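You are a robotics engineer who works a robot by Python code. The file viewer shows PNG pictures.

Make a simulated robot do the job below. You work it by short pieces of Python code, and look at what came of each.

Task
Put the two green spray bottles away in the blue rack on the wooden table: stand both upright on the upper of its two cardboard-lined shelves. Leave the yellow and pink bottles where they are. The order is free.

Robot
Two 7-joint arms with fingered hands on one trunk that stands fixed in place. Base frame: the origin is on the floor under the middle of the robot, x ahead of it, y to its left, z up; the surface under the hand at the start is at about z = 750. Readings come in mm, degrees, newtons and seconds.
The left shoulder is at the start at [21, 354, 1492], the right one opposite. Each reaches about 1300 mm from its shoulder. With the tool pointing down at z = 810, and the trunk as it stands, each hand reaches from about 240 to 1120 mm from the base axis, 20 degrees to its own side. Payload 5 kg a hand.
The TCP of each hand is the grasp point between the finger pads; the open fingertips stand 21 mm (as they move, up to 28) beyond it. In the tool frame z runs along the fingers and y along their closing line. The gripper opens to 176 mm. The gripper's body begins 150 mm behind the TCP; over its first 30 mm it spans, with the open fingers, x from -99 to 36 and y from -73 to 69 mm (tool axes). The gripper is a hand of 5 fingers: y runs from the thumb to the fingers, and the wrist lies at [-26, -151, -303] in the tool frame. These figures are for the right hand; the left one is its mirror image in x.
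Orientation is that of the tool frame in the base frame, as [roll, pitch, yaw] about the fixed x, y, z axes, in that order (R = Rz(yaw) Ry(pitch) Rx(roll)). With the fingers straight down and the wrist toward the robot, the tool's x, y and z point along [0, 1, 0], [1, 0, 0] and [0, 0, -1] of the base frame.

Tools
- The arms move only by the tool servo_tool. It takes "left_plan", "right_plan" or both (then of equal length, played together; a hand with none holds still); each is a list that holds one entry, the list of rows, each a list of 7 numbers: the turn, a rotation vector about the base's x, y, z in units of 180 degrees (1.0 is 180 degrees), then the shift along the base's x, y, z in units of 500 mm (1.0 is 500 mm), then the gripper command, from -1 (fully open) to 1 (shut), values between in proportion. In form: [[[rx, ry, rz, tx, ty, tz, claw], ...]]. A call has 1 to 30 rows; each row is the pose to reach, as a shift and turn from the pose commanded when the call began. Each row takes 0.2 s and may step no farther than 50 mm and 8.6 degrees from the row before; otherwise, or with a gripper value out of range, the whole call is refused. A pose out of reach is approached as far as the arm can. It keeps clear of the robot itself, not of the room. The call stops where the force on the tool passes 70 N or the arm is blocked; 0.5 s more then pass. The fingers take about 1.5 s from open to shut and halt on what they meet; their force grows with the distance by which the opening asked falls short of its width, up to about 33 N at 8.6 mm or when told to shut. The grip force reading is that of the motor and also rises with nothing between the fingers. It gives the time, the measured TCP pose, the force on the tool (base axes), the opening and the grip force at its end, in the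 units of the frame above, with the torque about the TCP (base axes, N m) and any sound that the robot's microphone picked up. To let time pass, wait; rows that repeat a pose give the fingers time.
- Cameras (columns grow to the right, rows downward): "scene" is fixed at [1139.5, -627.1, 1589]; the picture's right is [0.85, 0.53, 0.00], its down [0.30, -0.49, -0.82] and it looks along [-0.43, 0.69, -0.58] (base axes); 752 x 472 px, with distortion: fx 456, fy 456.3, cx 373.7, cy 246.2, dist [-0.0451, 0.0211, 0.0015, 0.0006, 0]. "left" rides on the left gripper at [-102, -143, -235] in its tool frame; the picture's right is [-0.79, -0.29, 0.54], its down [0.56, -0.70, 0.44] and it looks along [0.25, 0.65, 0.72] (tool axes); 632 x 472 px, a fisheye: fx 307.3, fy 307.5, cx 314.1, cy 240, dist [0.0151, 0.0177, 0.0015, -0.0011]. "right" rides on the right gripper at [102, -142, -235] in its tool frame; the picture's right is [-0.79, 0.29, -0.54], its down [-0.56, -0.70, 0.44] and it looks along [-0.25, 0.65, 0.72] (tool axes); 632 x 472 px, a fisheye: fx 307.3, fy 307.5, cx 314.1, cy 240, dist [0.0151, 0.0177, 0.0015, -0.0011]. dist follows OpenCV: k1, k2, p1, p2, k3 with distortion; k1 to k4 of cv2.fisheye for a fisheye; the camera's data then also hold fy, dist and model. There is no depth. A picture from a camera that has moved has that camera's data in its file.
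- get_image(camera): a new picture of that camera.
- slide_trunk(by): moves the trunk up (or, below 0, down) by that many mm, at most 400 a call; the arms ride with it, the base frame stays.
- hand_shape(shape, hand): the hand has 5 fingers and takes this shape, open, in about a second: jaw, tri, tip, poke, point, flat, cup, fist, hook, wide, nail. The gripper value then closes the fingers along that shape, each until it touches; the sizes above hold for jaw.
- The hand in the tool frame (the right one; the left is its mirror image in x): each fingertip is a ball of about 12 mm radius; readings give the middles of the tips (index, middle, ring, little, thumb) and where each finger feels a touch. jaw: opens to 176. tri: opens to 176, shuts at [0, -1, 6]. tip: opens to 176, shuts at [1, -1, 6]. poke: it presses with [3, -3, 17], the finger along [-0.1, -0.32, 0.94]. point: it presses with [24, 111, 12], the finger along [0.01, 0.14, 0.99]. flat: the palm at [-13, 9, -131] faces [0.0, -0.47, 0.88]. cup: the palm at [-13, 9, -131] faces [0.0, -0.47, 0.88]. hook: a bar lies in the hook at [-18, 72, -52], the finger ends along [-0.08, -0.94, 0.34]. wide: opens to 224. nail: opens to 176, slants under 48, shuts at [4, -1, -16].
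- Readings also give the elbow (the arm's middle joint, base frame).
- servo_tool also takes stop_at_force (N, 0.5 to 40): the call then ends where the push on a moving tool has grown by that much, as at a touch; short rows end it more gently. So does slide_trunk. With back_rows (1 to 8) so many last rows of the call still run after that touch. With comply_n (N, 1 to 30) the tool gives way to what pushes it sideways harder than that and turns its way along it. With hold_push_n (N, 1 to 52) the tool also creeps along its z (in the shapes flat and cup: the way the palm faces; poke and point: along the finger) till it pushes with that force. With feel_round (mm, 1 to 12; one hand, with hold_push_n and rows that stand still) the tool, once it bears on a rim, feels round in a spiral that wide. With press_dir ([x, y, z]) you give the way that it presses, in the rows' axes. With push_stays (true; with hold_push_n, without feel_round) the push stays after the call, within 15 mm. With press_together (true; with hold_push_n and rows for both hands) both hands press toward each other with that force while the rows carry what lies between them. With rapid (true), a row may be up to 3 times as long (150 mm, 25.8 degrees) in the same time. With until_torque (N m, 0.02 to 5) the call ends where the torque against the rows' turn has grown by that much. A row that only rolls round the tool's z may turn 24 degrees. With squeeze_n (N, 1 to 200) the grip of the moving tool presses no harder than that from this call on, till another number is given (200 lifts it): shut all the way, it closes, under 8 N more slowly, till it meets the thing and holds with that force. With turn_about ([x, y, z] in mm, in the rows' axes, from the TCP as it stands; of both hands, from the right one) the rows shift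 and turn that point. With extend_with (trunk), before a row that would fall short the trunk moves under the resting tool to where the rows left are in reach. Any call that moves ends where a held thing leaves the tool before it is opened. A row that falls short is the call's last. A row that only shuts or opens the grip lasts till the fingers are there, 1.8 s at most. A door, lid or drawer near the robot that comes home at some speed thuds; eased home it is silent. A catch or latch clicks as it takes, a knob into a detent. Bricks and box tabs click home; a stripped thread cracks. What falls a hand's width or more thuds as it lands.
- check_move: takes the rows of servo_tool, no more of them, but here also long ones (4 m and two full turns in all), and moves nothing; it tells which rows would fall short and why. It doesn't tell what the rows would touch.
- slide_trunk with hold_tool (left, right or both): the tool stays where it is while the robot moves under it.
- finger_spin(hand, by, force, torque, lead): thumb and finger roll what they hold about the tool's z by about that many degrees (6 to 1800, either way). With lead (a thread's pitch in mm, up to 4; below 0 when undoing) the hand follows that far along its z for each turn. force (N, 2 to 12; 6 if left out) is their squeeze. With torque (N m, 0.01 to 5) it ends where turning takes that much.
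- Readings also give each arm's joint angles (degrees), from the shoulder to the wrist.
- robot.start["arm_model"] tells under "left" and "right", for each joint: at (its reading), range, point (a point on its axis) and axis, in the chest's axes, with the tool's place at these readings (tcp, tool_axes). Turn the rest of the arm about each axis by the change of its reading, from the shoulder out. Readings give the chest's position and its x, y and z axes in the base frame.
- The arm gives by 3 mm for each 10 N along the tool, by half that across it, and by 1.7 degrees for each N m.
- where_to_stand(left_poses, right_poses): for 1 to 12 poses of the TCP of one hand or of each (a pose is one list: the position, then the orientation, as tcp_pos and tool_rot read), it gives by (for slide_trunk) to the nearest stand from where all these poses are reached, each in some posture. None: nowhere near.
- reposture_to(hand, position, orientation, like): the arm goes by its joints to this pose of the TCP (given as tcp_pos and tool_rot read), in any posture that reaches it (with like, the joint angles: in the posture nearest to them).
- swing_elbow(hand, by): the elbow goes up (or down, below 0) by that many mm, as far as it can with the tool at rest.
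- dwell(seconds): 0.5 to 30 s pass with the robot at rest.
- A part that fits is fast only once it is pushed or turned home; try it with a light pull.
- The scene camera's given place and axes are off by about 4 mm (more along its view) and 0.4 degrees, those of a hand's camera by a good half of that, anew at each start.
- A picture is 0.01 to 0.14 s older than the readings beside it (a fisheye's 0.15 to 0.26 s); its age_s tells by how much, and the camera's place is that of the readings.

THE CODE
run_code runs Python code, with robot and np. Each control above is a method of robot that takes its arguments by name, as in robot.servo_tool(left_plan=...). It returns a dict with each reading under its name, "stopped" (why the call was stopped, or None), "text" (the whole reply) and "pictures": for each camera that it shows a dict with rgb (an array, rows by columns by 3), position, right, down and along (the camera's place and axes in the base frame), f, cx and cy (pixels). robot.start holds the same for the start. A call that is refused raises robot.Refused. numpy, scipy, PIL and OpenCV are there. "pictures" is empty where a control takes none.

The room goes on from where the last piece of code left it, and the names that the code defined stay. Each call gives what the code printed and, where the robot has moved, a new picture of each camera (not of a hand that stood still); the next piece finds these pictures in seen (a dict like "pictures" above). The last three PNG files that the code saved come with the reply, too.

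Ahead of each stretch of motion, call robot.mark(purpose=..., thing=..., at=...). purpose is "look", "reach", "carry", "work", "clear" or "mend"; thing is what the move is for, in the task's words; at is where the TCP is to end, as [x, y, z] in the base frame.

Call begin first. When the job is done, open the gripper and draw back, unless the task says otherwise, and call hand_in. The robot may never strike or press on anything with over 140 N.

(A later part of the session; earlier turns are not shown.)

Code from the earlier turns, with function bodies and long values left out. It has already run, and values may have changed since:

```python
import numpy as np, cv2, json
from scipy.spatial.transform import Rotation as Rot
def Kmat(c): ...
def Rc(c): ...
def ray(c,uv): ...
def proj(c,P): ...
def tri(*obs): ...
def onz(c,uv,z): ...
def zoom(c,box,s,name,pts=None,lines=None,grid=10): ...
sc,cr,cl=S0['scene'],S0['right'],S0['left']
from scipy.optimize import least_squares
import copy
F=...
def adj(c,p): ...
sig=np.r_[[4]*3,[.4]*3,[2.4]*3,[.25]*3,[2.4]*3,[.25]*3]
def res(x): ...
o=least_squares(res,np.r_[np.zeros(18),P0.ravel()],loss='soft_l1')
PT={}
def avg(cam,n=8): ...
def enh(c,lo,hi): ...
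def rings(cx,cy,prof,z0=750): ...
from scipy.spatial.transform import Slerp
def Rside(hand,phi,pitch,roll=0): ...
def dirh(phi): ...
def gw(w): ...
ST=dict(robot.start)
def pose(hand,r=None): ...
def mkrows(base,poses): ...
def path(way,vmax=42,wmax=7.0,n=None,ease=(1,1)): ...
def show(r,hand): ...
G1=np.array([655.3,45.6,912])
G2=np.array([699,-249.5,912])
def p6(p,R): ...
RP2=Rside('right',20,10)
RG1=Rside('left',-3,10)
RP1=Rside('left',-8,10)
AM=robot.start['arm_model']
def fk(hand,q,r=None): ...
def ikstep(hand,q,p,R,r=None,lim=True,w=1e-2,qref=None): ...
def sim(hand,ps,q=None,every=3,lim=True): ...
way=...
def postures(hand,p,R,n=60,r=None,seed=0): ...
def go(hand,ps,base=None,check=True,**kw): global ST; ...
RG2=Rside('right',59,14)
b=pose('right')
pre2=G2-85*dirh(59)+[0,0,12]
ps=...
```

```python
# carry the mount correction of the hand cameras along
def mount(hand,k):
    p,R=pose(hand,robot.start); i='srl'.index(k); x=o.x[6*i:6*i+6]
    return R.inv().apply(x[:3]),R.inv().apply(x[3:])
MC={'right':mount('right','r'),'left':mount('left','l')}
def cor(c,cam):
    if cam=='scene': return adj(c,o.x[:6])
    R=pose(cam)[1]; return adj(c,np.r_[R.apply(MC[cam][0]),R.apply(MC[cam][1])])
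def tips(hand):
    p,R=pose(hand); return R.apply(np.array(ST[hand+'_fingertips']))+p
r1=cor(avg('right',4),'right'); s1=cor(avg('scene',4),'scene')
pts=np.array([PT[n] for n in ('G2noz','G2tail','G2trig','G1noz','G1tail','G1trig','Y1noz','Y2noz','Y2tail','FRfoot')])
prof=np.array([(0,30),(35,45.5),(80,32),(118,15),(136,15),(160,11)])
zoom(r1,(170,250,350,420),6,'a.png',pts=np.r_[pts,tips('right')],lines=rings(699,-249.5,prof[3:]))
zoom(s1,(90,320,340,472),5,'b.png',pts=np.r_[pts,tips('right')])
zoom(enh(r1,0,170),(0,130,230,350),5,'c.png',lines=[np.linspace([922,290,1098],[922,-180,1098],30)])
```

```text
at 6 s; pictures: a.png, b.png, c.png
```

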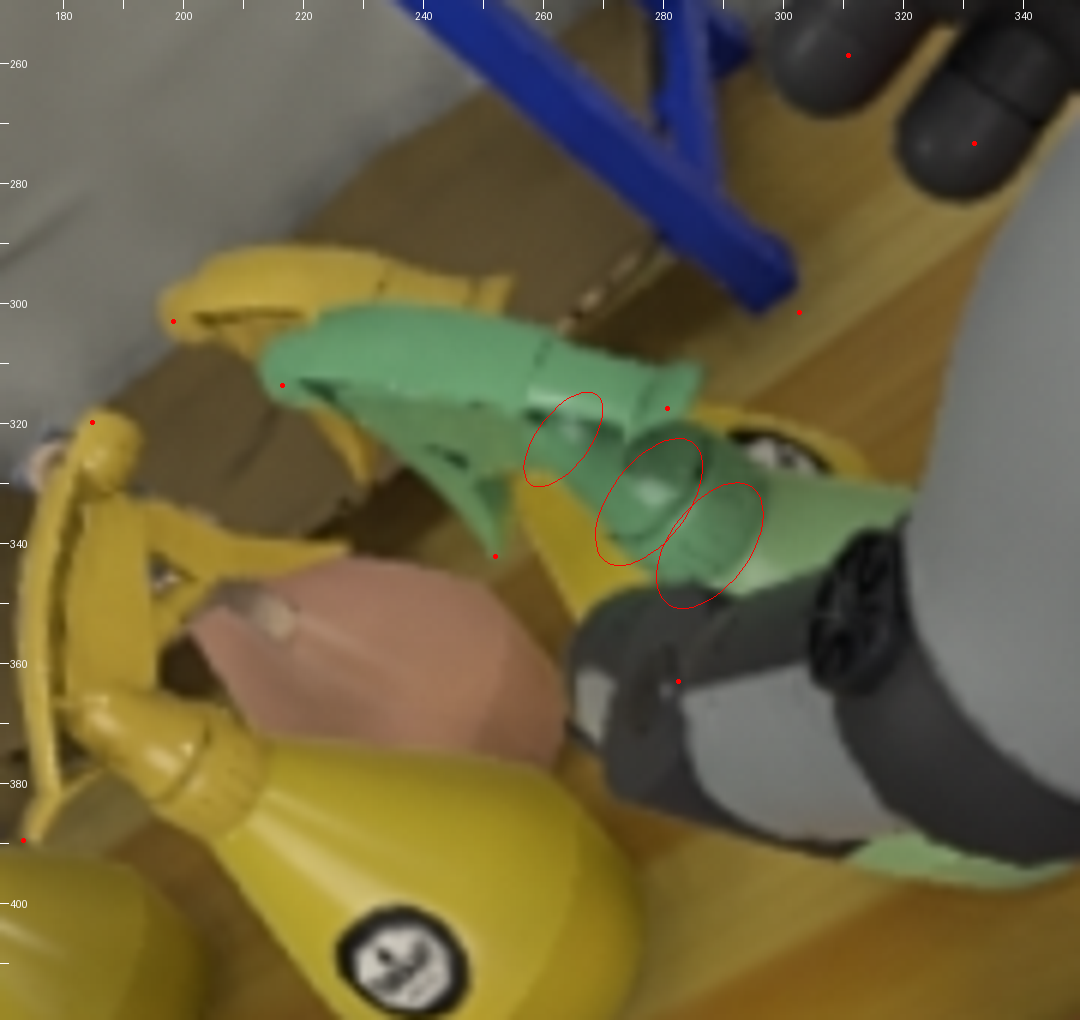

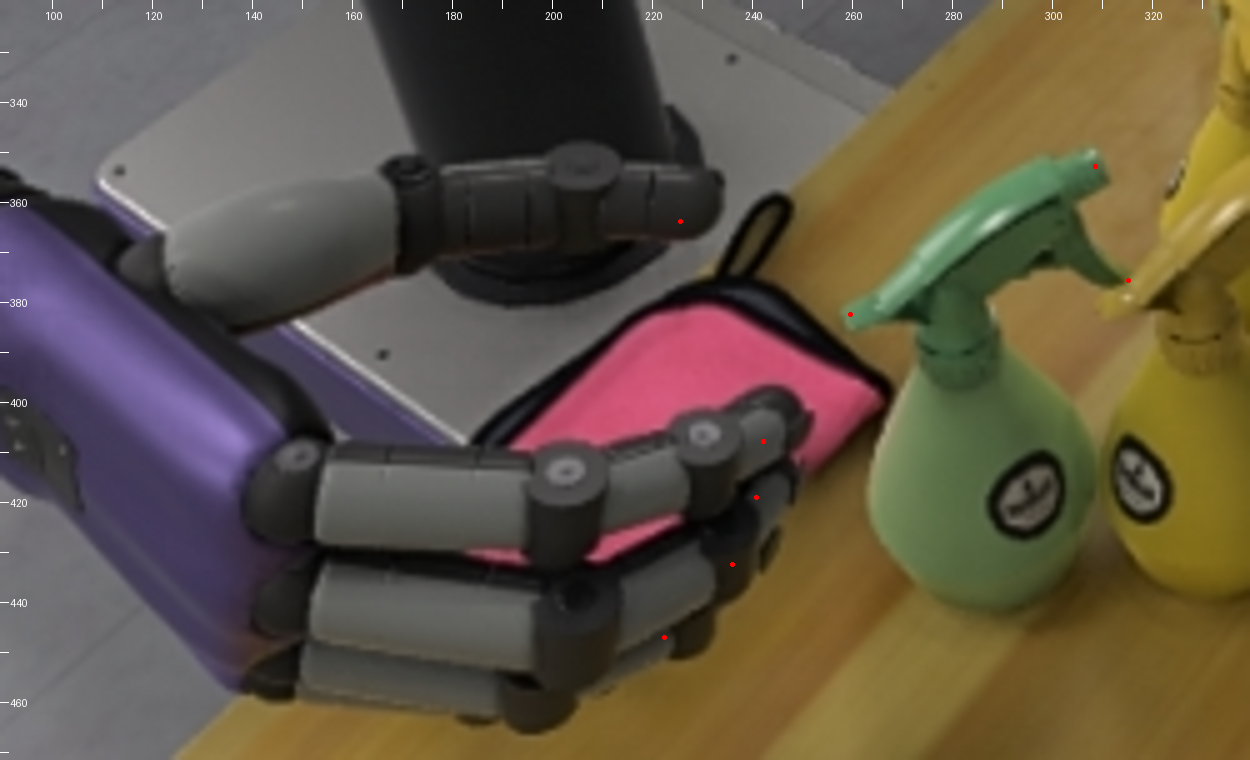

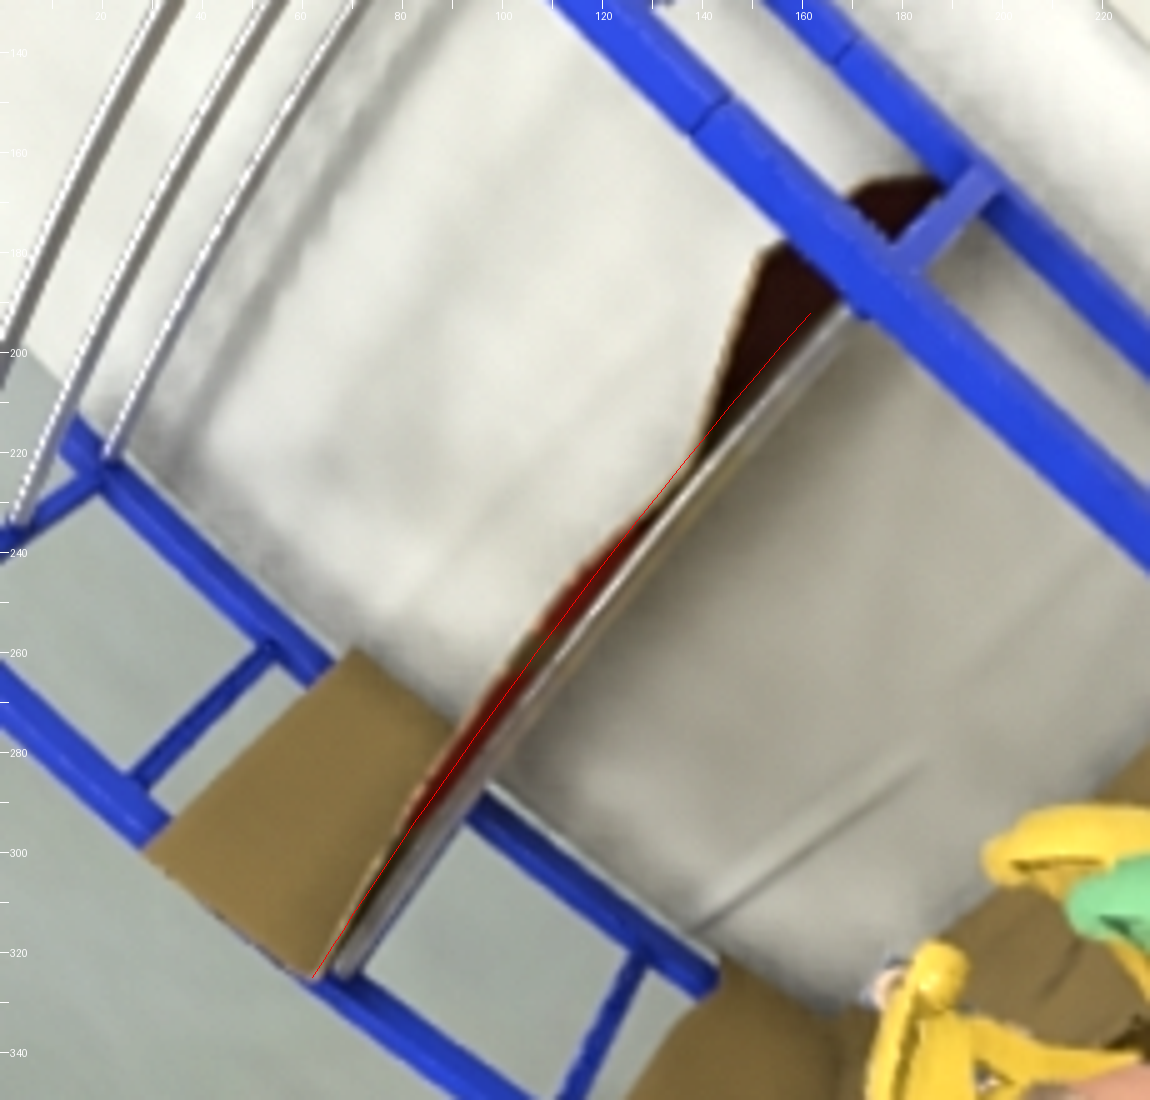

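```python
r1raw=avg('right',2); 
VIEW={'s':('scene',sc,None),'r':('right',cr,pose('right',robot.start)[1]),'l':('left',cl,pose('left',robot.start)[1]),'r1':('right',r1raw,pose('right')[1])}
F2=copy.deepcopy(F)
for n in list(F2):
    if n.endswith('body') or n=='Y1tail' or n=='FLfoot': F2.pop(n)
F2['G2tail']['r1']=(284,315); F2['G2trig']['r1']=(252,341); F2['G2noz']['r1']=(216,311); F2['Y1noz']['r1']=(198,301.5); F2['Y2noz']['r1']=(187,320.5); F2['Y2tail']['r1']=(175,389)
F2['FRfoot']['r1']=(299,298); F2['flapF']['r1']=(28.5,300.5); F2['flapB']['r1']=(70.5,259); F2['U_FL']['r1']=(62,325)
F2['G2collarTop']=dict(s=(280.6,384.7),r1=(279,330))
F2.pop('G2collar'); F2.pop('G1collar')
tp=tips('right')
KN=[('s',tp[4],(227,360),1.5),('s',tp[0],(244,403),1.5),('r1',tp[0],(308,258),1.5),('r1',tp[1],(329.5,272.5),1.5)]
def cams(x):
    C={}
    for i,(k,(cam,c,R)) in enumerate(VIEW.items()):
        j={'scene':0,'right':1,'left':2}[cam]; p=x[6*j:6*j+6]
        if R is not None: p=np.r_[R.apply(p[:3]),R.apply(p[3:])]+x[18+6*i:24+6*i]
        C[k]=adj(c,p)
    return C
def BA(F2,KN):
    names=list(F2); nv=18+6*len(VIEW)
    sg=np.r_[sig,np.tile([1,1,1,.12,.12,.12],len(VIEW))]
    C=cams(np.zeros(nv)); P0=np.array([tri(*[(C[k],uv) for k,uv in F2[n].items()])[0] for n in names])
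    def res(x):
        C=cams(x); r=list(x[:nv]/sg)
        for j,n in enumerate(names):
            for k,uv in F2[n].items(): r+=list((proj(C[k],x[nv+3*j:nv+3+3*j])[0]-uv)/0.8)
        for k,P,uv,s in KN: r+=list((proj(C[k],P)[0]-uv)/s)
        return np.array(r)
    oo=least_squares(res,np.r_[np.zeros(nv),P0.ravel()],loss='soft_l1')
    with np.printoptions(precision=2): print(oo.x[:nv].reshape(-1,6))
    C=cams(oo.x); PT={}
    for n in names:
        p,e=tri(*[(C[k],uv) for k,uv in F2[n].items()]); PT[n]=p
        if n[0] in 'GUFs': print(n,p,e)
    for k,P,uv,s in KN: print(k,proj(C[k],P)[0]-uv)
    return oo.x,C,PT
XB,CB,PT2=BA(F2,KN)
print('G2 body',tri((CB['s'],(286,418)),(CB['r'],(149.7,371.8)),(CB['l'],(620,235))))
print('G1 body',tri((CB['s'],(350,322)),(CB['r'],(40,318)),(CB['l'],(542.5,321.5))))
def onx(c,uv,x):
    o_,d=ray(c,uv); return (o_+d*(x-o_[0])/d[0]).round(1)
for uv in [(62,325),(74,304),(83,288),(97,268),(110,250),(127,233),(137,224),(143,207),(151,181)]: print(onx(CB['r1'],uv,920))
```

```text
[[ 3.01 -0.37  0.25  0.02  0.06 -0.11]
 [-4.82  0.42 -2.72 -0.35 -0.13  0.08]
 [ 0.96 -0.42  2.81 -0.02  0.05  0.07]
 [ 0.   -0.   -0.    0.    0.   -0.  ]
 [-0.04 -0.3  -0.03 -0.06 -0.01  0.03]
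 [-0.07  0.16 -0.33  0.01 -0.   -0.02]
 [-0.09 -0.38  0.    0.05  0.02 -0.05]]
G1noz [597.2  40.  942.4] [0.3, 0.7, 0.8]
G1tail [693.   40.9 912.2] [0.1, 0.7, 0.7]
G1trig [585.8  41.  868.4] [2.0, 1.1, 1.7]
G2noz [ 733.2 -199.8  941.4] [1.6, 1.7, 0.5, 1.1]
G2tail [ 683.  -284.3  909.8] [0.6, 0.7, 1.0]
G2trig [ 736.2 -192.6  871. ] [1.0, 0.5, 1.2]
FRtop [ 947.6 -198.6 1425.7] [0.2, 0.2]
FLtop [ 945.7  307.9 1425. ] [0.3, 0.3]
FRfoot [ 942.9 -199.5  745.4] [4.0, 2.7, 1.8, 4.7]
stainU [1025.4  198.1 1096.3] [0.5, 0.7, 0.5]
U_FL [ 922.9  287.8 1096.2] [2.1, 2.0, 0.9, 1.3]
U_BL [1130.3  280.7 1098.4] [0.7, 0.7]
stL1 [995.1 183.8 799.2] [0.8, 0.8]
stL2 [1010.8   45.9  806.3] [0.6, 0.6]
stL3 [1019.4  -48.7  801.9] [0.4, 0.4]
G2collarTop [ 702.3 -253.6  883.8] [0.3, 0.3]
s [-0.4  0.9]
s [-0.8  1.4]
r1 [0.3 0. ]
r1 [-0.1  0.2]
G2 body (array([ 700.3, -254.9,  780.4]), [1.1, 1.4, 2.1])
G1 body (array([656.4,  42.1, 778. ]), [1.1, 0.9, 0.2])
[ 920.   281.7 1095.4]
[ 920.   184.4 1098.7]
[ 920.  121. 1102.]
[ 920.    46.1 1101.8]
[ 920.   -13.8 1102. ]
[ 920.   -72.  1095.9]
[ 920.  -102.  1091.8]
[ 920.  -137.1 1103. ]
[ 920.  -185.  1121.6]
at 6 s; pictures: none, as the robot has not moved
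```

```python
G2=np.array([701.5,-254,908.])
b=pose('right')
tgt=G2+np.array([0.857,-0.515,0])*1.0
ps=path([(b[0],b[1],gw(90)),(tgt,RG2,gw(70))],vmax=24)
print(len(ps))
robot.mark(purpose='reach',thing='right green spray bottle',at=[float(v) for v in tgt])
r=go('right',ps+[(tgt,RG2,1.0)],squeeze_n=15)
```

```text
7
time_s: 10.5
left_tcp_pos: [714.7, 309.0, 1314.9]
left_tool_rot: [-180.0, -0.1, 90.1]
left_contact_force: [0.2, 0.3, 0.5]
left_torque: [-0.01, 0.01, 0.01]
left_width: 175.5
left_finger_force: 0.1
left_shape: jaw
left_fingertips: [[-11.2, 100.7, 6.0], [19.5, 99.9, 7.5], [47.1, 101.4, 0.1], [74.9, 97.7, -32.1], [-0.3, -101.4, 4.1]]
left_joint angles: [84.6, 52.4, -65.9, 121.1, 62.4, -92.7, 62.5]
left_elbow: [350.3, 729.8, 1472.7]
right_tcp_pos: [702.7, -255.5, 907.4]
right_tool_rot: [-179.7, -76.0, 58.6]
right_contact_force: [-0.4, 0.4, 0.3]
right_torque: [0.05, -0.07, 0.01]
right_width: 22.2
right_finger_force: 0.0
right_shape: jaw
right_fingertips: [[9.4, 17.2, 7.1], [-19.6, 22.8, 5.8], [-47.9, 22.1, 0.8], [-74.2, 16.2, -22.0], [1.3, -28.0, 4.6]]
right_touch: [-, -, [-52.1, 12.4, 5.1], -, [-1.4, -14.8, 2.9]]
right_joint angles: [-10.4, 27.6, -16.2, 102.3, -144.4, 4.1, -111.6]
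right_elbow: [-30.9, -578.1, 1045.5]
right joints allow a turn about the tool's z of: [300.0, -120.0]
trunk travel left (down, up): [-650.0, 151.0]
chest position: [21.9, 0.4, 1493.2]
chest axes: [[0.9998, 0.0001, -0.0184], [-0.0001, 1.0, 0.0], [0.0184, 0.0, 0.9998]]
at 10 s; pictures: scene, right
```

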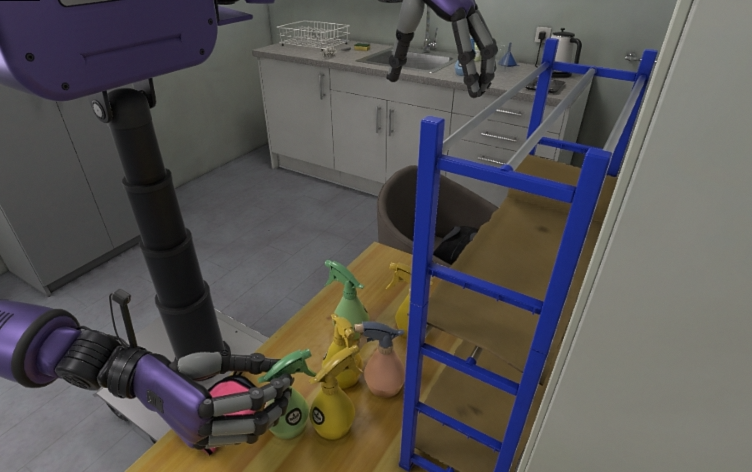

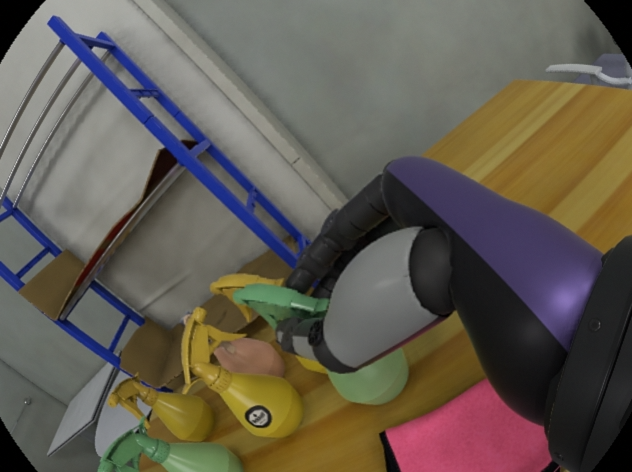

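```python
r=robot.get_image(camera='right'); print(r['text'])
r2=avg('right',3); s2=avg('scene',3)
zoom(r2,(200,220,420,420),5,'a.png'); zoom(s2,(170,320,370,460),6,'b.png')
```

```text
taken
at 10 s; pictures: a.png, b.png
```

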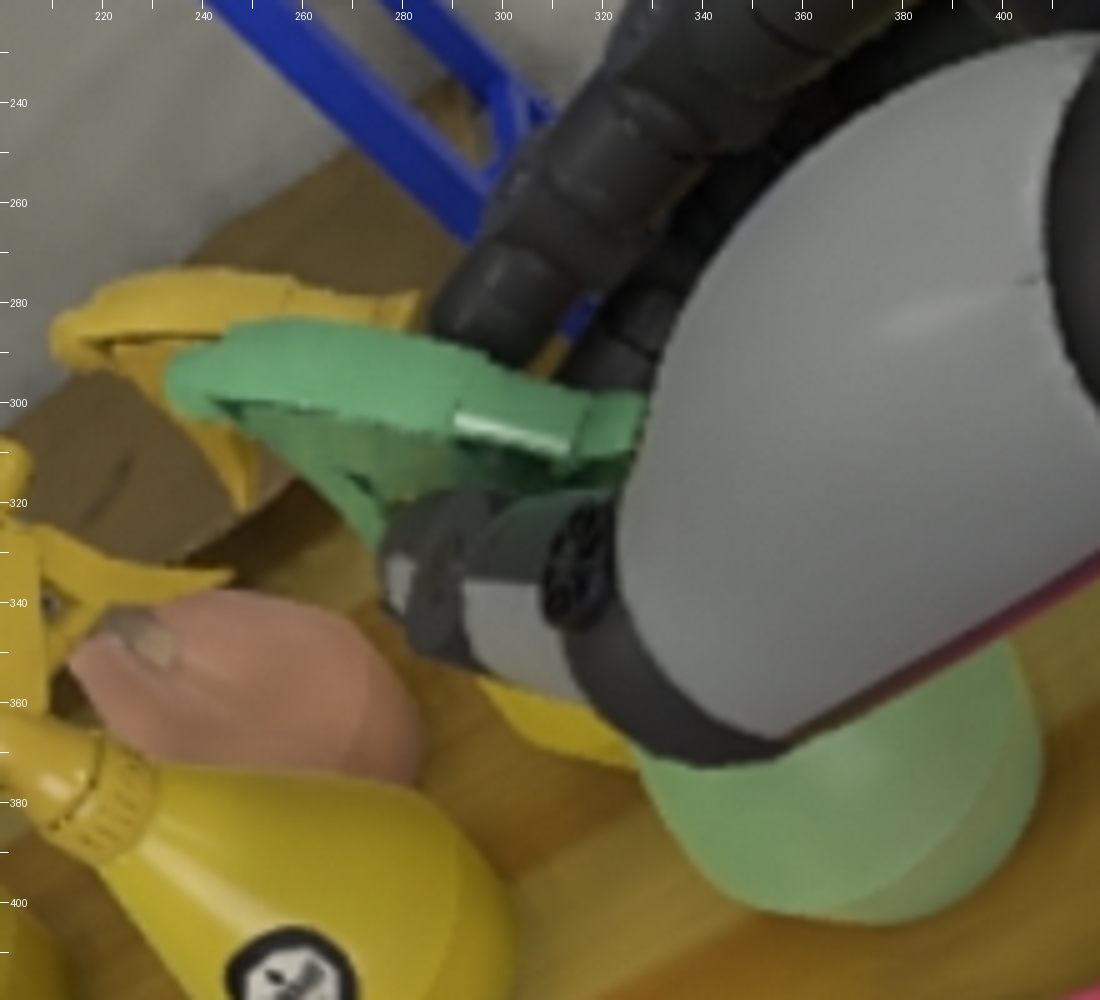

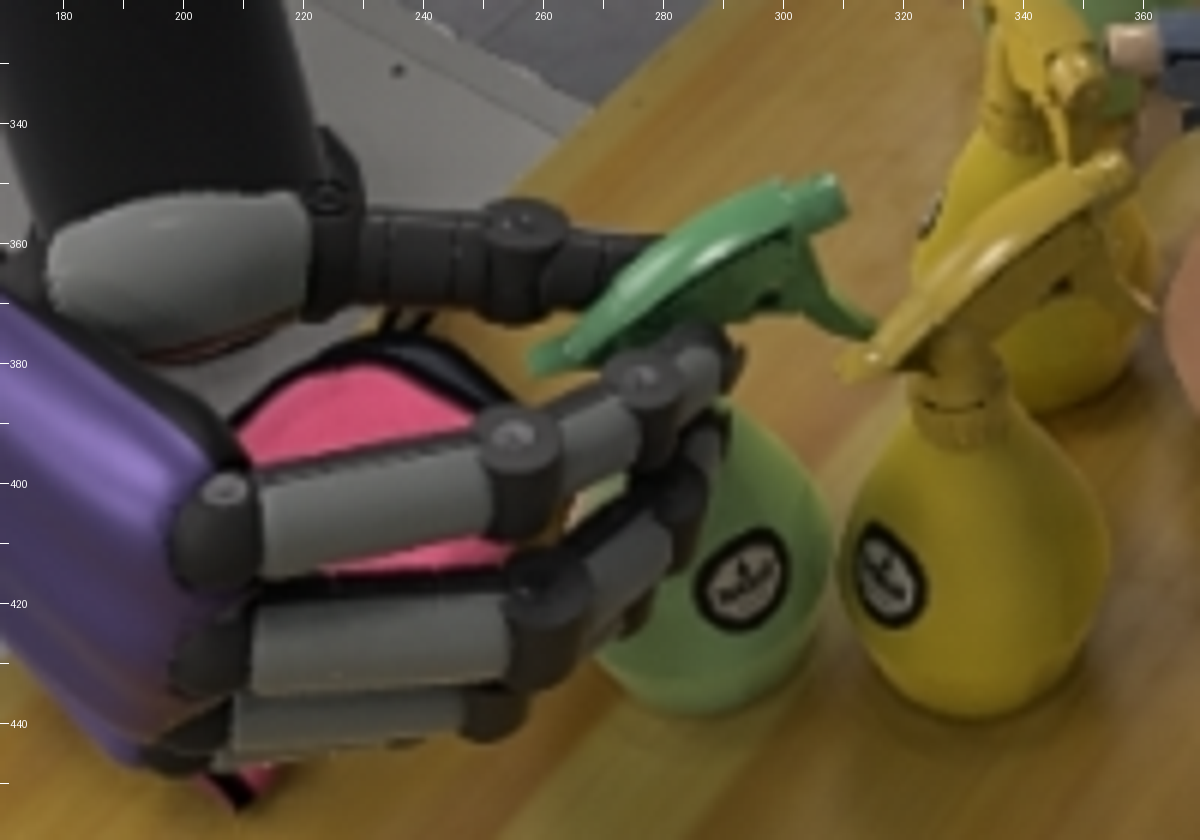

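```python
r=robot.dwell(seconds=0.5); ST.update({k:v for k,v in r.items() if k!='pictures'})
print('\n'.join(l for l in r['text'].split('\n') if not l.startswith('left')))
```

```text
time_s: 11.0
right_tcp_pos: [702.6, -255.6, 907.1]
right_tool_rot: [-179.7, -76.1, 58.5]
right_contact_force: [0.6, -0.5, 0.1]
right_mean force: [0.2, 0.32, 0.71]
right_torque: [0.01, -0.01, 0.0]
right_width: 18.2
right_finger_force: 15.2
right_shape: jaw
right_fingertips: [[10.9, 14.6, 7.2], [-19.0, 24.1, 6.1], [-47.9, 20.7, 0.3], [-74.2, 16.2, -22.0], [0.9, -26.2, 4.9]]
right_touch: [[11.4, 2.6, 8.3], -, [-52.6, 11.1, 6.2], -, [-2.1, -16.4, 3.9]]
right_joint angles: [-10.4, 27.6, -16.2, 102.3, -144.4, 4.0, -111.6]
right_elbow: [-30.9, -578.1, 1045.5]
trunk travel left (down, up): [-650.0, 151.0]
chest position: [21.9, 0.4, 1493.2]
chest axes: [[0.9998, 0.0001, -0.0184], [-0.0001, 1.0, 0.0], [0.0184, 0.0, 0.9998]]
at 11 s; pictures: scene, right
```

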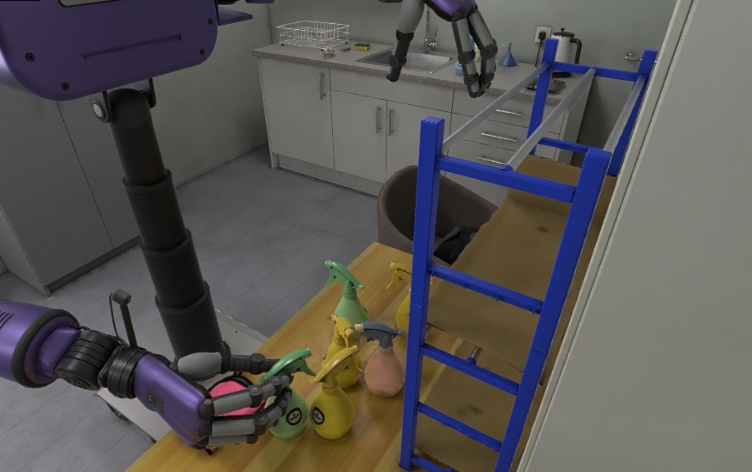

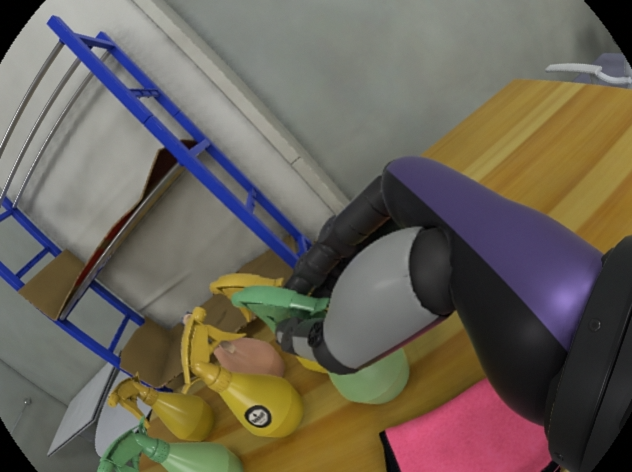

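```python
RP2=Rside('right',22,14)
P2=np.array([1018,-5,1098+160.])
b=pose('right')
pre=P2-200*dirh(18)+[0,0,26]
way=[(b[0],b[1],1),(b[0]+[-7,-7,40],b[1],1),(b[0]+[-12,-12,150],RG2,1),(np.array([705,-235,1185.]),Rside('right',52,14),1),(pre,RP2,1)]
ps=path(way,vmax=36,wmax=6)
print(len(ps),pre)
robot.mark(purpose='carry',thing='right green spray bottle',at=[float(v) for v in pre])
r=go('right',ps)
```

```text
18 [ 827.8  -66.8 1284. ]
NOT MOVED: right hand would fall short: row 11, 12, 13, 14, 15, 16, 17, 18 (row 11: the arm would meet the robot's body; short by 16.0 mm and 2.0 degrees; another posture of the arm reaches the last pose; with extend_with the robot looks for a place from which the rows are in reach)
at 11 s; pictures: scene
```

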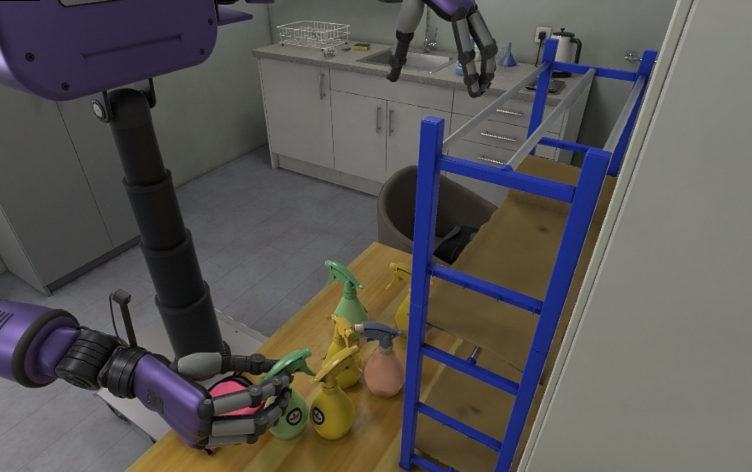

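```python
qn=np.array(ST['right_joint angles']); print(fk('right',qn)[0],pose('right')[0])
b=pose('right')
def chk(hand,ps,base=None):
    return robot.check_move(**{hand+'_plan':[mkrows(base or pose(hand),ps)]})['text'].split('\n')[0][:170]
for phi in (22,35,45,55):
  for y0 in (0,90,180):
    RP=Rside('right',phi,14); P=np.array([1018,y0,1258.]); pre=P-200*dirh(phi*0.7)+[0,0,26]
    way=[(b[0],b[1],1),(b[0]+[-7,-7,40],b[1],1),(b[0]+[-12,-12,150],RG2,1),(np.array([705,-235,1185.]),Rside('right',56,14),1),(pre,RP,1),(P+[0,0,26],RP,1)]
    ps=path(way,vmax=44,wmax=7)
    print(phi,y0,len(ps),chk('right',ps))
for phi in (22,45):
    print('phi',phi)
    for m,q,e in postures('right',np.array([1000,0,1290.]),Rside('right',phi,14),60):
        if q[4]+q[6]<-150: print(round(m),q.round(0),e.round(0))
```

```text
[ 689.1 -255.3  919.4] [ 702.6 -255.6  907.1]
22 0 20 right hand would fall short: row 10, 11, 12, 13, 14, 15, 16, 17, 18, 19, 20 (row 10: the arm would meet the robot's body; short by 39.0 mm and 6.0 degrees; another postur
22 90 22 right hand would fall short: row 10, 11, 12, 13, 14, 15, 16, 17, 18, 19, 20, 21, 22 (row 10: the arm would meet the robot's body; short by 27.0 mm and 3.0 degrees; anothe
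22 180 24 right hand would fall short: row 10, 11, 12, 13, 14, 15, 16, 17, 18, 19, 20, 21, 22, 23, 24 (row 10: the arm would meet the robot's body; short by 20.0 mm and 2.0 degrees
35 0 20 right hand would fall short: row 10, 11, 12, 13, 14, 15, 16, 17, 18, 19, 20 (row 10: the arm would meet the robot's body; short by 19.0 mm and 2.0 degrees; another postur
35 90 21 right hand would fall short: row 10, 11, 12, 13, 14, 15, 16, 17, 18, 19, 20, 21 (row 10: the arm would meet the robot's body; short by 28.0 mm and 2.0 degrees; another po
35 180 23 right hand would fall short: row 10, 11, 12, 13, 14, 15, 16, 17, 18, 19, 20, 21, 22, 23 (row 10: the arm would meet the robot's body; short by 21.0 mm and 1.0 degrees; an
45 0 20 right hand would fall short: row 11, 12, 13, 14, 15, 16, 17, 18, 19, 20 (row 11: the arm would meet the robot's body; short by 37.0 mm and 2.0 degrees; another posture of
45 90 21 right hand would fall short: row 10, 11, 12, 13, 14, 15, 16, 17, 18, 19, 20, 21 (row 10: the arm would meet the robot's body; short by 5.0 mm and 0.0 degrees; another pos
45 180 23 right hand would fall short: row 11, 12, 13, 14, 15, 16, 17, 18, 19, 20, 21, 22, 23 (row 11: the arm would meet the robot's body; short by 43.0 mm and 2.0 degrees; anothe
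55 0 20 right hand would fall short: row 13, 14, 15, 16, 17, 18, 19, 20 (row 13: the arm would meet the robot's body; short by 33.0 mm and 0.0 degrees; another posture of the arm
55 90 21 right hand would fall short: row 12, 13, 14, 15, 16, 17, 18, 19, 20, 21 (row 12: the arm would meet the robot's body; short by 38.0 mm and 0.0 degrees; another posture of
55 180 22 right hand would fall short: row 11, 12, 13, 14, 15, 16, 17, 18, 19, 20, 21, 22 (row 11: the arm would meet the robot's body; short by 21.0 mm and 0.0 degrees; another po
phi 22
0 [  89.    8. -106.   84.   11.  -88. -172.] [ 519. -391. 1469.]
0 [  89.    8. -106.   84.   11.  -88. -172.] [ 519. -391. 1469.]
0 [  93.    7. -112.   84. -164.   87.   13.] [ 520. -380. 1502.]
0 [  93.    7. -112.   84. -164.   87.   13.] [ 520. -380. 1502.]
0 [  93.    7. -112.   84. -164.   87.   13.] [ 520. -380. 1502.]
0 [  93.    7. -112.   84. -164.   87.   13.] [ 520. -380. 1502.]
phi 45
at 11 s; pictures: scene
```

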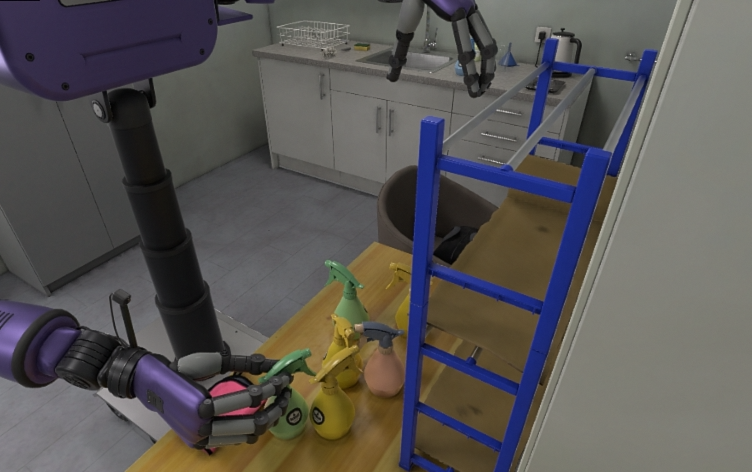

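```python
def swivel(pts):
    S,E,W=pts[1],pts[3],pts[5]; a=(W-S)/np.linalg.norm(W-S); d=np.array([0,0,-1.]); u=d-a*(d@a); u/=np.linalg.norm(u); v=np.cross(a,u)
    e=E-S; return np.degrees(np.arctan2(e@v,e@u))
def iksw(hand,q,p,R,psi,r=None,off=np.array([-16,0,12.])):
    def f(x):
        pp,RR,pts=fk(hand,x,r); return np.r_[pp-p-off,300*(RR*R.inv()).as_rotvec(),3*(swivel(pts)-psi),1e-4*(x-q)]
    oo=least_squares(f,q,method='lm'); return oo.x,np.linalg.norm(oo.fun[:7])
def wrap(a): return (np.array(a)+180)%360-180
print('now psi',swivel(fk('right',qn)[2]))
for name,p,R in [('grasp',b[0],b[1]),('lift',np.array([690,-267,1150.]),RG2),('pre55',np.array([830,-100,1284.]),Rside('right',55,14)),('pre22',np.array([828,-67,1284.]),RP2),('place22',P2,RP2),('place55',np.array([1018,60,1258.]),Rside('right',55,14))]:
    print(name); q=qn.copy()
    s0=np.sign(swivel(fk('right',qn)[2]))
    for psi in s0*np.array([0,15,30,45,60,75,90,105,120]):
        q,e=iksw('right',q,p,R,psi); w=wrap(q)
        if w[5]<0: w=wrap(w*[1,1,1,1,1,-1,1]+[0,0,0,0,180,0,180])
        print('  ',psi,w.round(0),'flip',wrap(w[4:]*[1,-1,1]+[180,0,180]).round(0),'e%.1f'%e,fk('right',q)[2][3].round(0))
```

```text
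now psi -40.50970162357302
grasp
   -0.0 [ -12.   -3.   12.  103. -111.   35. -171.] flip [ 69. -35.   9.] e0.0 [ -49. -339.  998.]
   -15.0 [ -13.    9.    2.  103. -110.   23. -162.] flip [ 70. -23.  18.] e0.0 [ -58. -430. 1005.]
   -30.0 [ -13.   20.   -8.  103. -115.   12. -147.] flip [ 65. -12.  33.] e0.0 [ -48. -519. 1026.]
   -45.0 [-10.  31. -19. 103. 172.   4. -65.] flip [ -8.  -4. 115.] e0.0 [ -19. -600. 1059.]
   -60.0 [ -3.  41. -33. 103. 114.  13.   2.] flip [ -66.  -13. -178.] e0.0 [  27. -666. 1103.]
   -75.0 [  7.  49. -50. 103. 109.  25.  16.] flip [ -71.  -25. -164.] e0.0 [  86. -715. 1153.]
   -90.0 [ 24.  55. -73. 103. 111.  36.  25.] flip [ -69.  -36. -155.] e0.0 [ 155. -742. 1207.]
   -105.0 [ 43.  56. -99. 103. 115.  47.  32.] flip [ -65.  -47. -148.] e0.0 [ 229. -745. 1262.]
   -120.0 [  61.   51. -124.  103.  119.   58.   39.] flip [ -61.  -58. -141.] e0.0 [ 303. -725. 1312.]
lift
   -0.0 [  -7.   -2.   14.  130. -136.   55. -135.] flip [ 44. -55.  45.] e0.0 [  -6. -347.  994.]
   -15.0 [  -9.   11.    7.  130. -140.   46. -121.] flip [ 40. -46.  59.] e0.0 [ -24. -454. 1005.]
   -30.0 [ -10.   24.   -0.  130. -147.   37. -104.] flip [ 33. -37.  76.] e0.0 [ -24. -558. 1039.]
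   -45.0 [  -9.   37.   -8.  130. -160.   31.  -82.] flip [ 20. -31.  98.] e0.0 [  -7. -651. 1092.]
   -60.0 [  -5.   50.  -19.  130. -180.   28.  -54.] flip [  0. -28. 126.] e0.0 [  27. -728. 1161.]
   -75.0 [  6.  62. -35. 130. 161.  31. -26.] flip [-19. -31. 154.] e0.0 [  75. -783. 1242.]
   -90.0 [ 30.  70. -65. 130. 147.  37.  -3.] flip [-33. -37. 177.] e0.0 [ 134. -812. 1328.]
   -105.0 [  70.   71. -110.  130.  140.   45.   14.] flip [ -40.  -45. -166.] e0.0 [ 200. -814. 1415.]
   -120.0 [  97.   63. -142.  130.  136.   55.   28.] flip [ -44.  -55. -152.] e0.0 [ 268. -788. 1496.]
pre55
   -0.0 [  16.   -3.  -10.  122. -173.   60. -103.] flip [  7. -60.  77.] e0.0 [ 191. -321. 1024.]
   -15.0 [  19.    9.  -19.  122. -174.   58.  -88.] flip [  6. -58.  92.] e0.0 [ 214. -423. 1037.]
   -30.0 [  24.   21.  -28.  122. -177.   57.  -72.] flip [  3. -57. 108.] e0.0 [ 243. -516. 1076.]
   -45.0 [  32.   31.  -40.  122. -179.   57.  -56.] flip [  1. -57. 124.] e0.0 [ 276. -594. 1137.]
   -60.0 [ 44.  40. -54. 122. 178.  57. -39.] flip [ -2. -57. 141.] e0.0 [ 311. -652. 1216.]
   -75.0 [ 59.  46. -73. 122. 176.  57. -23.] flip [ -4. -57. 157.] e0.0 [ 346. -687. 1309.]
   -90.0 [ 77.  47. -94. 122. 174.  59.  -7.] flip [ -6. -59. 173.] e0.0 [ 377. -694. 1409.]
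   -105.0 [  95.   44. -115.  122.  172.   60.    8.] flip [  -8.  -60. -172.] e0.0 [ 403. -676. 1508.]
   -120.0 [ 109.   37. -132.  122.  171.   62.   24.] flip [  -9.  -62. -156.] e0.0 [ 423. -631. 1601.]
pre22
   -0.0 [ 17. -11. -33. 116. 128.  73. -64.] flip [-52. -73. 116.] e0.0 [ 192. -236. 1038.]
   -15.0 [ 25.  -2. -41. 116. 133.  83. -56.] flip [-47. -83. 124.] e0.0 [ 251. -316. 1051.]
   -30.0 [ 33.   7. -50. 116. 140.  92. -46.] flip [-40. -92. 134.] e0.0 [ 312. -387. 1088.]
   -45.0 [ 43.  14. -60. 116. 148.  99. -36.] flip [-32. -99. 144.] e0.0 [ 370. -444. 1147.]
   -60.0 [ 55.  19. -73. 116. 158. 105. -24.] flip [ -22. -105.  156.] e0.0 [ 422. -483. 1224.]
   -75.0 [ 68.  21. -86. 116. 169. 109. -10.] flip [ -11. -109.  170.] e0.0 [ 464. -501. 1314.]
   -90.0 [  81.   21.  -99.  116. -179.  110.    4.] flip [   1. -110. -176.] e0.0 [ 493. -497. 1410.]
   -105.0 [  93.   17. -112.  116. -167.  108.   17.] flip [  13. -108. -163.] e0.0 [ 507. -471. 1507.]
   -120.0 [ 105.   12. -123.  116. -156.  104.   30.] flip [  24. -104. -150.] e0.0 [ 505. -426. 1596.]
place22
   -0.0 [ 34. -18. -25.  83. 126.  60. -53.] flip [-54. -60. 127.] e0.0 [ 307. -187. 1118.]
   -15.0 [ 38.  -9. -35.  83. 134.  68. -46.] flip [-46. -68. 134.] e0.0 [ 346. -251. 1128.]
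   -30.0 [ 45.  -2. -46.  83. 142.  75. -38.] flip [-38. -75. 142.] e0.0 [ 387. -308. 1156.]
   -45.0 [ 52.   4. -58.  83. 151.  81. -29.] flip [-29. -81. 151.] e0.0 [ 426. -354. 1201.]
   -60.0 [ 61.   8. -70.  83. 161.  85. -19.] flip [-19. -85. 161.] e0.0 [ 461. -387. 1259.]
   -75.0 [ 70.  10. -83.  83. 171.  88.  -9.] flip [ -9. -88. 171.] e0.0 [ 490. -404. 1327.]
   -90.0 [  80.   10.  -97.   83. -178.   88.    1.] flip [   2.  -88. -179.] e0.0 [ 509. -404. 1400.]
   -105.0 [  89.    8. -110.   83. -168.   87.   11.] flip [  12.  -87. -169.] e0.0 [ 519. -387. 1473.]
   -120.0 [  98.    4. -122.   83. -157.   84.   21.] flip [  23.  -84. -159.] e0.0 [ 519. -354. 1541.]
place55
   -0.0 [ 34. -12. -17.  86. 175.  43. -95.] flip [ -5. -43.  85.] e0.0 [ 320. -243. 1108.]
   -15.0 [ 38.  -3. -28.  86. 175.  44. -79.] flip [ -5. -44. 101.] e0.0 [ 349. -315. 1118.]
   -30.0 [ 43.   6. -39.  86. 174.  45. -64.] flip [ -6. -45. 116.] e0.0 [ 381. -380. 1148.]
   -45.0 [ 50.  13. -52.  86. 175.  46. -49.] flip [ -5. -46. 131.] e0.0 [ 413. -434. 1194.]
   -60.0 [ 59.  18. -65.  86. 175.  47. -34.] flip [ -5. -47. 146.] e0.0 [ 443. -474. 1254.]
   -75.0 [ 69.  21. -80.  86. 176.  47. -20.] flip [ -4. -47. 160.] e0.0 [ 469. -496. 1324.]
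   -90.0 [ 79.  21. -95.  86. 177.  48.  -6.] flip [ -3. -48. 174.] e0.0 [ 490. -499. 1400.]
   -105.0 [  90.   19. -110.   86.  178.   49.    8.] flip [  -2.  -49. -172.] e0.0 [ 503. -483. 1475.]
   -120.0 [  99.   15. -124.   86.  179.   49.   23.] flip [  -1.  -49. -157.] e0.0 [ 509. -449. 1546.]
at 11 s; pictures: none, as the robot has not moved
```

```python
b=pose('right')
def carry2(back,lift,pit,phi_low,phiP,y0=0,zmid=1100):
    RP=Rside('right',phiP,14); P=np.array([1018,y0,1258.]); pre=P-200*dirh(phiP*0.7)+[0,0,26]
    w1=b[0]-back*0.5*dirh(50)+[0,0,lift*0.6]
    w2=b[0]-back*dirh(62)+[0,0,lift]
    w3=w2+[0,-10,70]
    way=[(b[0],b[1],1),(w1,Rside('right',58.5,14-(14-pit)*.7),1),(w2,Rside('right',50,pit),1),(w3,Rside('right',phi_low,pit),1),(np.array([700,-290,1170.]),Rside('right',phi_low,(pit+14)/2),1),(pre,RP,1),(P+[0,0,26],RP,1)]
    return way
for back,lift in ((60,20),(90,25),(90,40)):
  for pit in (14,9,4):
    for phl in (45,32):
        ps=path(carry2(back,lift,pit,phl,32),vmax=40,wmax=6)
        print(back,lift,pit,phl,len(ps),chk('right',ps)[:160])
```

```text
60 20 14 45 24 right hand would fall short: row 12, 13, 14, 15, 16, 17, 18, 19, 20, 21, 22, 23, 24 (row 12: the arm would meet the robot's body; short by 35.0 mm and 2.0 degre
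60 20 14 32 26 right hand would fall short: row 8, 9, 10, 11, 12, 13, 14, 15, 16, 17, 18, 19, 20, 21, 22, 23, 24, 25, 26 (row 8: the arm would meet the robot's body; short by 
60 20 9 45 24 right hand would fall short: row 12, 13, 14, 15, 16, 17, 18, 19, 20, 21, 22, 23, 24 (row 12: the arm would meet the robot's body; short by 28.0 mm and 1.0 degre
60 20 9 32 26 right hand would fall short: row 10, 11, 12, 13, 14, 15, 16, 17, 18, 19, 20, 21, 22, 23, 24, 25, 26 (row 10: the arm would meet the robot's body; short by 40.0 
60 20 4 45 25 right hand would fall short: row 13, 14, 15, 16, 17, 18, 19, 20, 21, 22, 23, 24, 25 (row 13: the arm would meet the robot's body; short by 33.0 mm and 2.0 degre
60 20 4 32 26 every row is in reach
90 25 14 45 25 right hand would fall short: row 13, 14, 15, 16, 17, 18, 19, 20, 21, 22, 23, 24, 25 (row 13: the arm would meet the robot's body; short by 42.0 mm and 2.0 degre
90 25 14 32 26 right hand would fall short: row 10, 11, 12, 13, 14, 15, 16, 17, 18, 19, 20, 21, 22, 23, 24, 25, 26 (row 10: the arm would meet the robot's body; short by 40.0 
90 25 9 45 25 right hand would fall short: row 13, 14, 15, 16, 17, 18, 19, 20, 21, 22, 23, 24, 25 (row 13: the arm would meet the robot's body; short by 34.0 mm and 2.0 degre
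90 25 9 32 26 right hand would fall short: row 10, 11, 12, 13, 14, 15, 16, 17, 18, 19, 20, 21, 22, 23, 24, 25, 26 (row 10: the arm would meet the robot's body; short by 9.0 m
90 25 4 45 25 right hand would fall short: row 13, 14, 15, 16, 17, 18, 19, 20, 21, 22, 23, 24, 25 (row 13: the arm would meet the robot's body; short by 26.0 mm and 1.0 degre
90 25 4 32 26 every row is in reach
90 40 14 45 24 right hand would fall short: row 12, 13, 14, 15, 16, 17, 18, 19, 20, 21, 22, 23, 24 (row 12: the arm would meet the robot's body; short by 27.0 mm and 1.0 degre
90 40 14 32 26 right hand would fall short: row 9, 10, 11, 12, 13, 14, 15, 16, 17, 18, 19, 20, 21, 22, 23, 24, 25, 26 (row 9: the arm would meet the robot's body; short by 6.0
90 40 9 45 24 right hand would fall short: row 12, 13, 14, 15, 16, 17, 18, 19, 20, 21, 22, 23, 24 (row 12: the arm would meet the robot's body; short by 20.0 mm and 1.0 degre
90 40 9 32 26 right hand would fall short: row 10, 11, 12, 13, 14, 15, 16, 17, 18, 19, 20, 21, 22, 23, 24, 25, 26 (row 10: the arm would meet the robot's body; short by 12.0 
90 40 4 45 24 right hand would fall short: row 12, 13, 14, 15, 16, 17, 18, 19, 20, 21, 22, 23, 24 (row 12: the arm would meet the robot's body; short by 12.0 mm and 1.0 degre
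90 40 4 32 26 every row is in reach
at 11 s; pictures: scene
```

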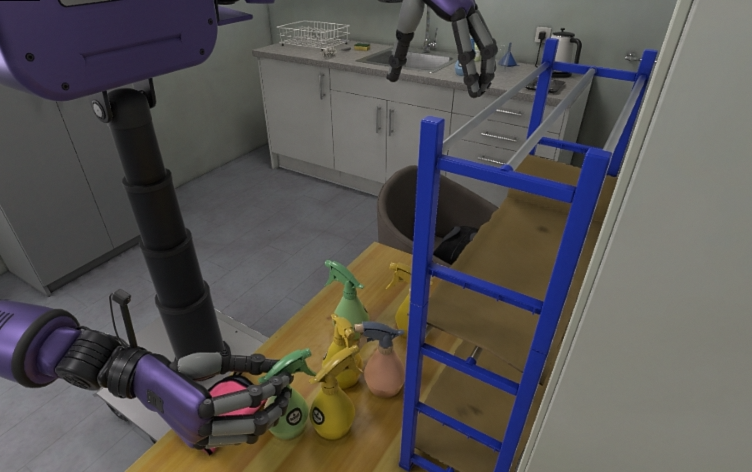

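```python
print('cloth',[onz(CB['r'],uv,752)[:2] for uv in [(127,396),(180,429),(163,462),(147,464),(104,432)]])
PROF=np.array([(0,30),(10,37),(20,42),(35,45.5),(45,45),(60,41),(80,32),(100,23),(120,15),(137,15),(150,12),(165,10)])
def bottle_pts(c,az,z0=747):
    P=[]; t=np.linspace(0,2*np.pi,36,endpoint=False)
    for h in np.arange(0,166,6):
        r=np.interp(h,PROF[:,0],PROF[:,1]); P.append(np.c_[c[0]+r*np.cos(t),c[1]+r*np.sin(t),np.full(36,z0+h)])
    d=dirh(az); n=dirh(az+90)
    outline=np.array([(-37,160),(-37,167),(0,188),(30,203),(62,205),(64,186),(52,180),(52,160),(73,122),(66,122),(40,160),(12,152),(-12,160),(-37,160)])
    for a,b_ in zip(outline[:-1],outline[1:]):
        for s in np.linspace(0,1,6):
            u,h=a+(b_-a)*s
            for w in(-9,9): P.append([np.array([c[0],c[1],z0+h])+u*d+w*n])
    return np.vstack(P)
from scipy.spatial import cKDTree
sh=np.array([2,-4.])
OTH={'Y1':(np.array([773.9,-195.3])+sh,62),'Y2':(np.array([719.1,-84.1])+sh,-34),'P':(np.array([812.9,-54.3])+sh,223),'Y3':(np.array([786.3,131.7])+sh,196),'G1':(np.array([657,42.]),180)}
def rack_pts():
    P=[]
    for y in (-198,307):
        for x in (947,1111):
            for dx in(-14,14):
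                for dy in (-9,9): P.append(np.linspace([x+dx,y+dy,747],[x+dx,y+dy,1426],130))
        for z in (1383,1235): P.append(np.linspace([947,y-np.sign(y)*8,z],[1111,y-np.sign(y)*8,z],30))
    for x in (946,1027,1108):
        for dx,dz in((0,-7),(-7,0),(7,0)): P.append(np.linspace([x+dx,-198,1382+dz],[x+dx,307,1382+dz],100))
    P.append(np.linspace([921,-100,1103],[921,290,1103],80)); P.append(np.linspace([921,-100,1095],[921,-185,1122],20))
    for z in (1120,1150,1180,1205): P.append(np.linspace([921,290,z],[1128,285,z],40))
    return np.vstack(P)
TR={k:cKDTree(bottle_pts(*v)) for k,v in OTH.items()}; TR['rack']=cKDTree(rack_pts())
def clear(ps,loc,keys=None):
    for i,(p,R,g) in enumerate(ps):
        W=R.apply(loc)+p
        print(i,np.array(p).round(0),'zmin %.0f'%W[:,2].min(),{k:int(t.query(W)[0].min()) for k,t in TR.items() if keys is None or k in keys})
b=pose('right'); LOC2=b[1].inv().apply(bottle_pts([699,-252.5],59)-b[0])
def carry3(pit=3,phl=30,phiP=30,y0=0):
    RP=Rside('right',phiP,14); P=np.array([1018,y0,1258.]); pre=P-205*dirh(20)+[0,0,26]
    way=[(b[0],b[1],1),(b[0]-12*dirh(45)+[0,0,13],b[1],1),(b[0]-62*dirh(55)+[0,0,26],Rside('right',56,pit+3),1),
         (b[0]-100*dirh(60)+[0,0,48],Rside('right',45,pit),1),(b[0]-100*dirh(60)+[10,0,130],Rside('right',phl,pit),1),
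         (np.array([710,-280,1185.]),Rside('right',phl,9),1),(pre,RP,1)]
    return way,P,RP
for pit in (1,3,5):
    for phl in (26,30,34):
        way,P,RP=carry3(pit,phl); ps=path(way,vmax=38,wmax=6)
        print(pit,phl,len(ps),chk('right',ps+[(P+[0,0,26],RP,1),(P,RP,1),(P-200*dirh(25),RP,1)])[:120])
way,P,RP=carry3(3,30); clear(path(way,vmax=38,wmax=6),LOC2)
```

```text
cloth [array([ 620.8, -233.6]), array([ 610. , -386.1]), array([ 514. , -381.7]), array([ 492.3, -348.5]), array([ 514.1, -224.7])]
1 26 23 every row is in reach
1 30 22 every row is in reach
1 34 21 every row is in reach
3 26 22 every row is in reach
3 30 22 right hand would fall short: row 11, 12, 13, 14, 15, 16, 17, 18, 19, 20, 21, 22, 23, 24, 25 (row 11: the arm would meet 
3 34 21 right hand would fall short: row 11, 12, 13, 14, 15, 16, 17, 18, 19, 20, 21, 22, 23, 24 (row 11: the arm would meet the 
5 26 22 every row is in reach
5 30 21 every row is in reach
5 34 21 every row is in reach
0 [ 699. -259.  914.] zmin 754 {'Y1': 8, 'Y2': 72, 'P': 86, 'Y3': 288, 'G1': 209, 'rack': 192}
1 [ 687. -273.  924.] zmin 764 {'Y1': 25, 'Y2': 89, 'P': 103, 'Y3': 301, 'G1': 221, 'rack': 203}
2 [ 673. -295.  930.] zmin 767 {'Y1': 33, 'Y2': 109, 'P': 128, 'Y3': 322, 'G1': 234, 'rack': 215}
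3 [ 660. -322.  939.] zmin 777 {'Y1': 51, 'Y2': 133, 'P': 159, 'Y3': 353, 'G1': 256, 'rack': 228}
4 [ 654. -339.  949.] zmin 786 {'Y1': 69, 'Y2': 151, 'P': 180, 'Y3': 374, 'G1': 273, 'rack': 235}
5 [ 653. -342.  965.] zmin 802 {'Y1': 74, 'Y2': 157, 'P': 184, 'Y3': 379, 'G1': 279, 'rack': 233}
6 [ 656. -342.  988.] zmin 826 {'Y1': 84, 'Y2': 163, 'P': 184, 'Y3': 380, 'G1': 285, 'rack': 229}
7 [ 660. -342. 1021.] zmin 859 {'Y1': 76, 'Y2': 170, 'P': 186, 'Y3': 383, 'G1': 295, 'rack': 224}
8 [ 666. -341. 1057.] zmin 894 {'Y1': 75, 'Y2': 166, 'P': 189, 'Y3': 383, 'G1': 306, 'rack': 218}
9 [ 675. -332. 1091.] zmin 928 {'Y1': 76, 'Y2': 158, 'P': 183, 'Y3': 377, 'G1': 309, 'rack': 207}
10 [ 684. -319. 1124.] zmin 961 {'Y1': 81, 'Y2': 150, 'P': 174, 'Y3': 367, 'G1': 303, 'rack': 194}
11 [ 695. -302. 1154.] zmin 992 {'Y1': 95, 'Y2': 144, 'P': 167, 'Y3': 357, 'G1': 297, 'rack': 176}
12 [ 708. -283. 1182.] zmin 1020 {'Y1': 108, 'Y2': 139, 'P': 160, 'Y3': 345, 'G1': 290, 'rack': 159}
13 [ 723. -260. 1205.] zmin 1043 {'Y1': 116, 'Y2': 134, 'P': 152, 'Y3': 331, 'G1': 282, 'rack': 142}
14 [ 739. -234. 1226.] zmin 1064 {'Y1': 123, 'Y2': 133, 'P': 147, 'Y3': 316, 'G1': 275, 'rack': 126}
15 [ 754. -206. 1243.] zmin 1082 {'Y1': 134, 'Y2': 137, 'P': 146, 'Y3': 301, 'G1': 267, 'rack': 112}
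16 [ 770. -177. 1258.] zmin 1097 {'Y1': 146, 'Y2': 146, 'P': 149, 'Y3': 285, 'G1': 260, 'rack': 105}
17 [ 786. -147. 1269.] zmin 1109 {'Y1': 157, 'Y2': 157, 'P': 157, 'Y3': 269, 'G1': 255, 'rack': 94}
18 [ 802. -115. 1278.] zmin 1117 {'Y1': 165, 'Y2': 165, 'P': 165, 'Y3': 254, 'G1': 251, 'rack': 85}
19 [ 815.  -91. 1282.] zmin 1122 {'Y1': 171, 'Y2': 170, 'P': 170, 'Y3': 243, 'G1': 249, 'rack': 76}
20 [ 822.  -76. 1284.] zmin 1123 {'Y1': 176, 'Y2': 174, 'P': 172, 'Y3': 236, 'G1': 248, 'rack': 70}
21 [ 825.  -70. 1284.] zmin 1124 {'Y1': 178, 'Y2': 176, 'P': 173, 'Y3': 234, 'G1': 248, 'rack': 67}
at 11 s; pictures: scene
```

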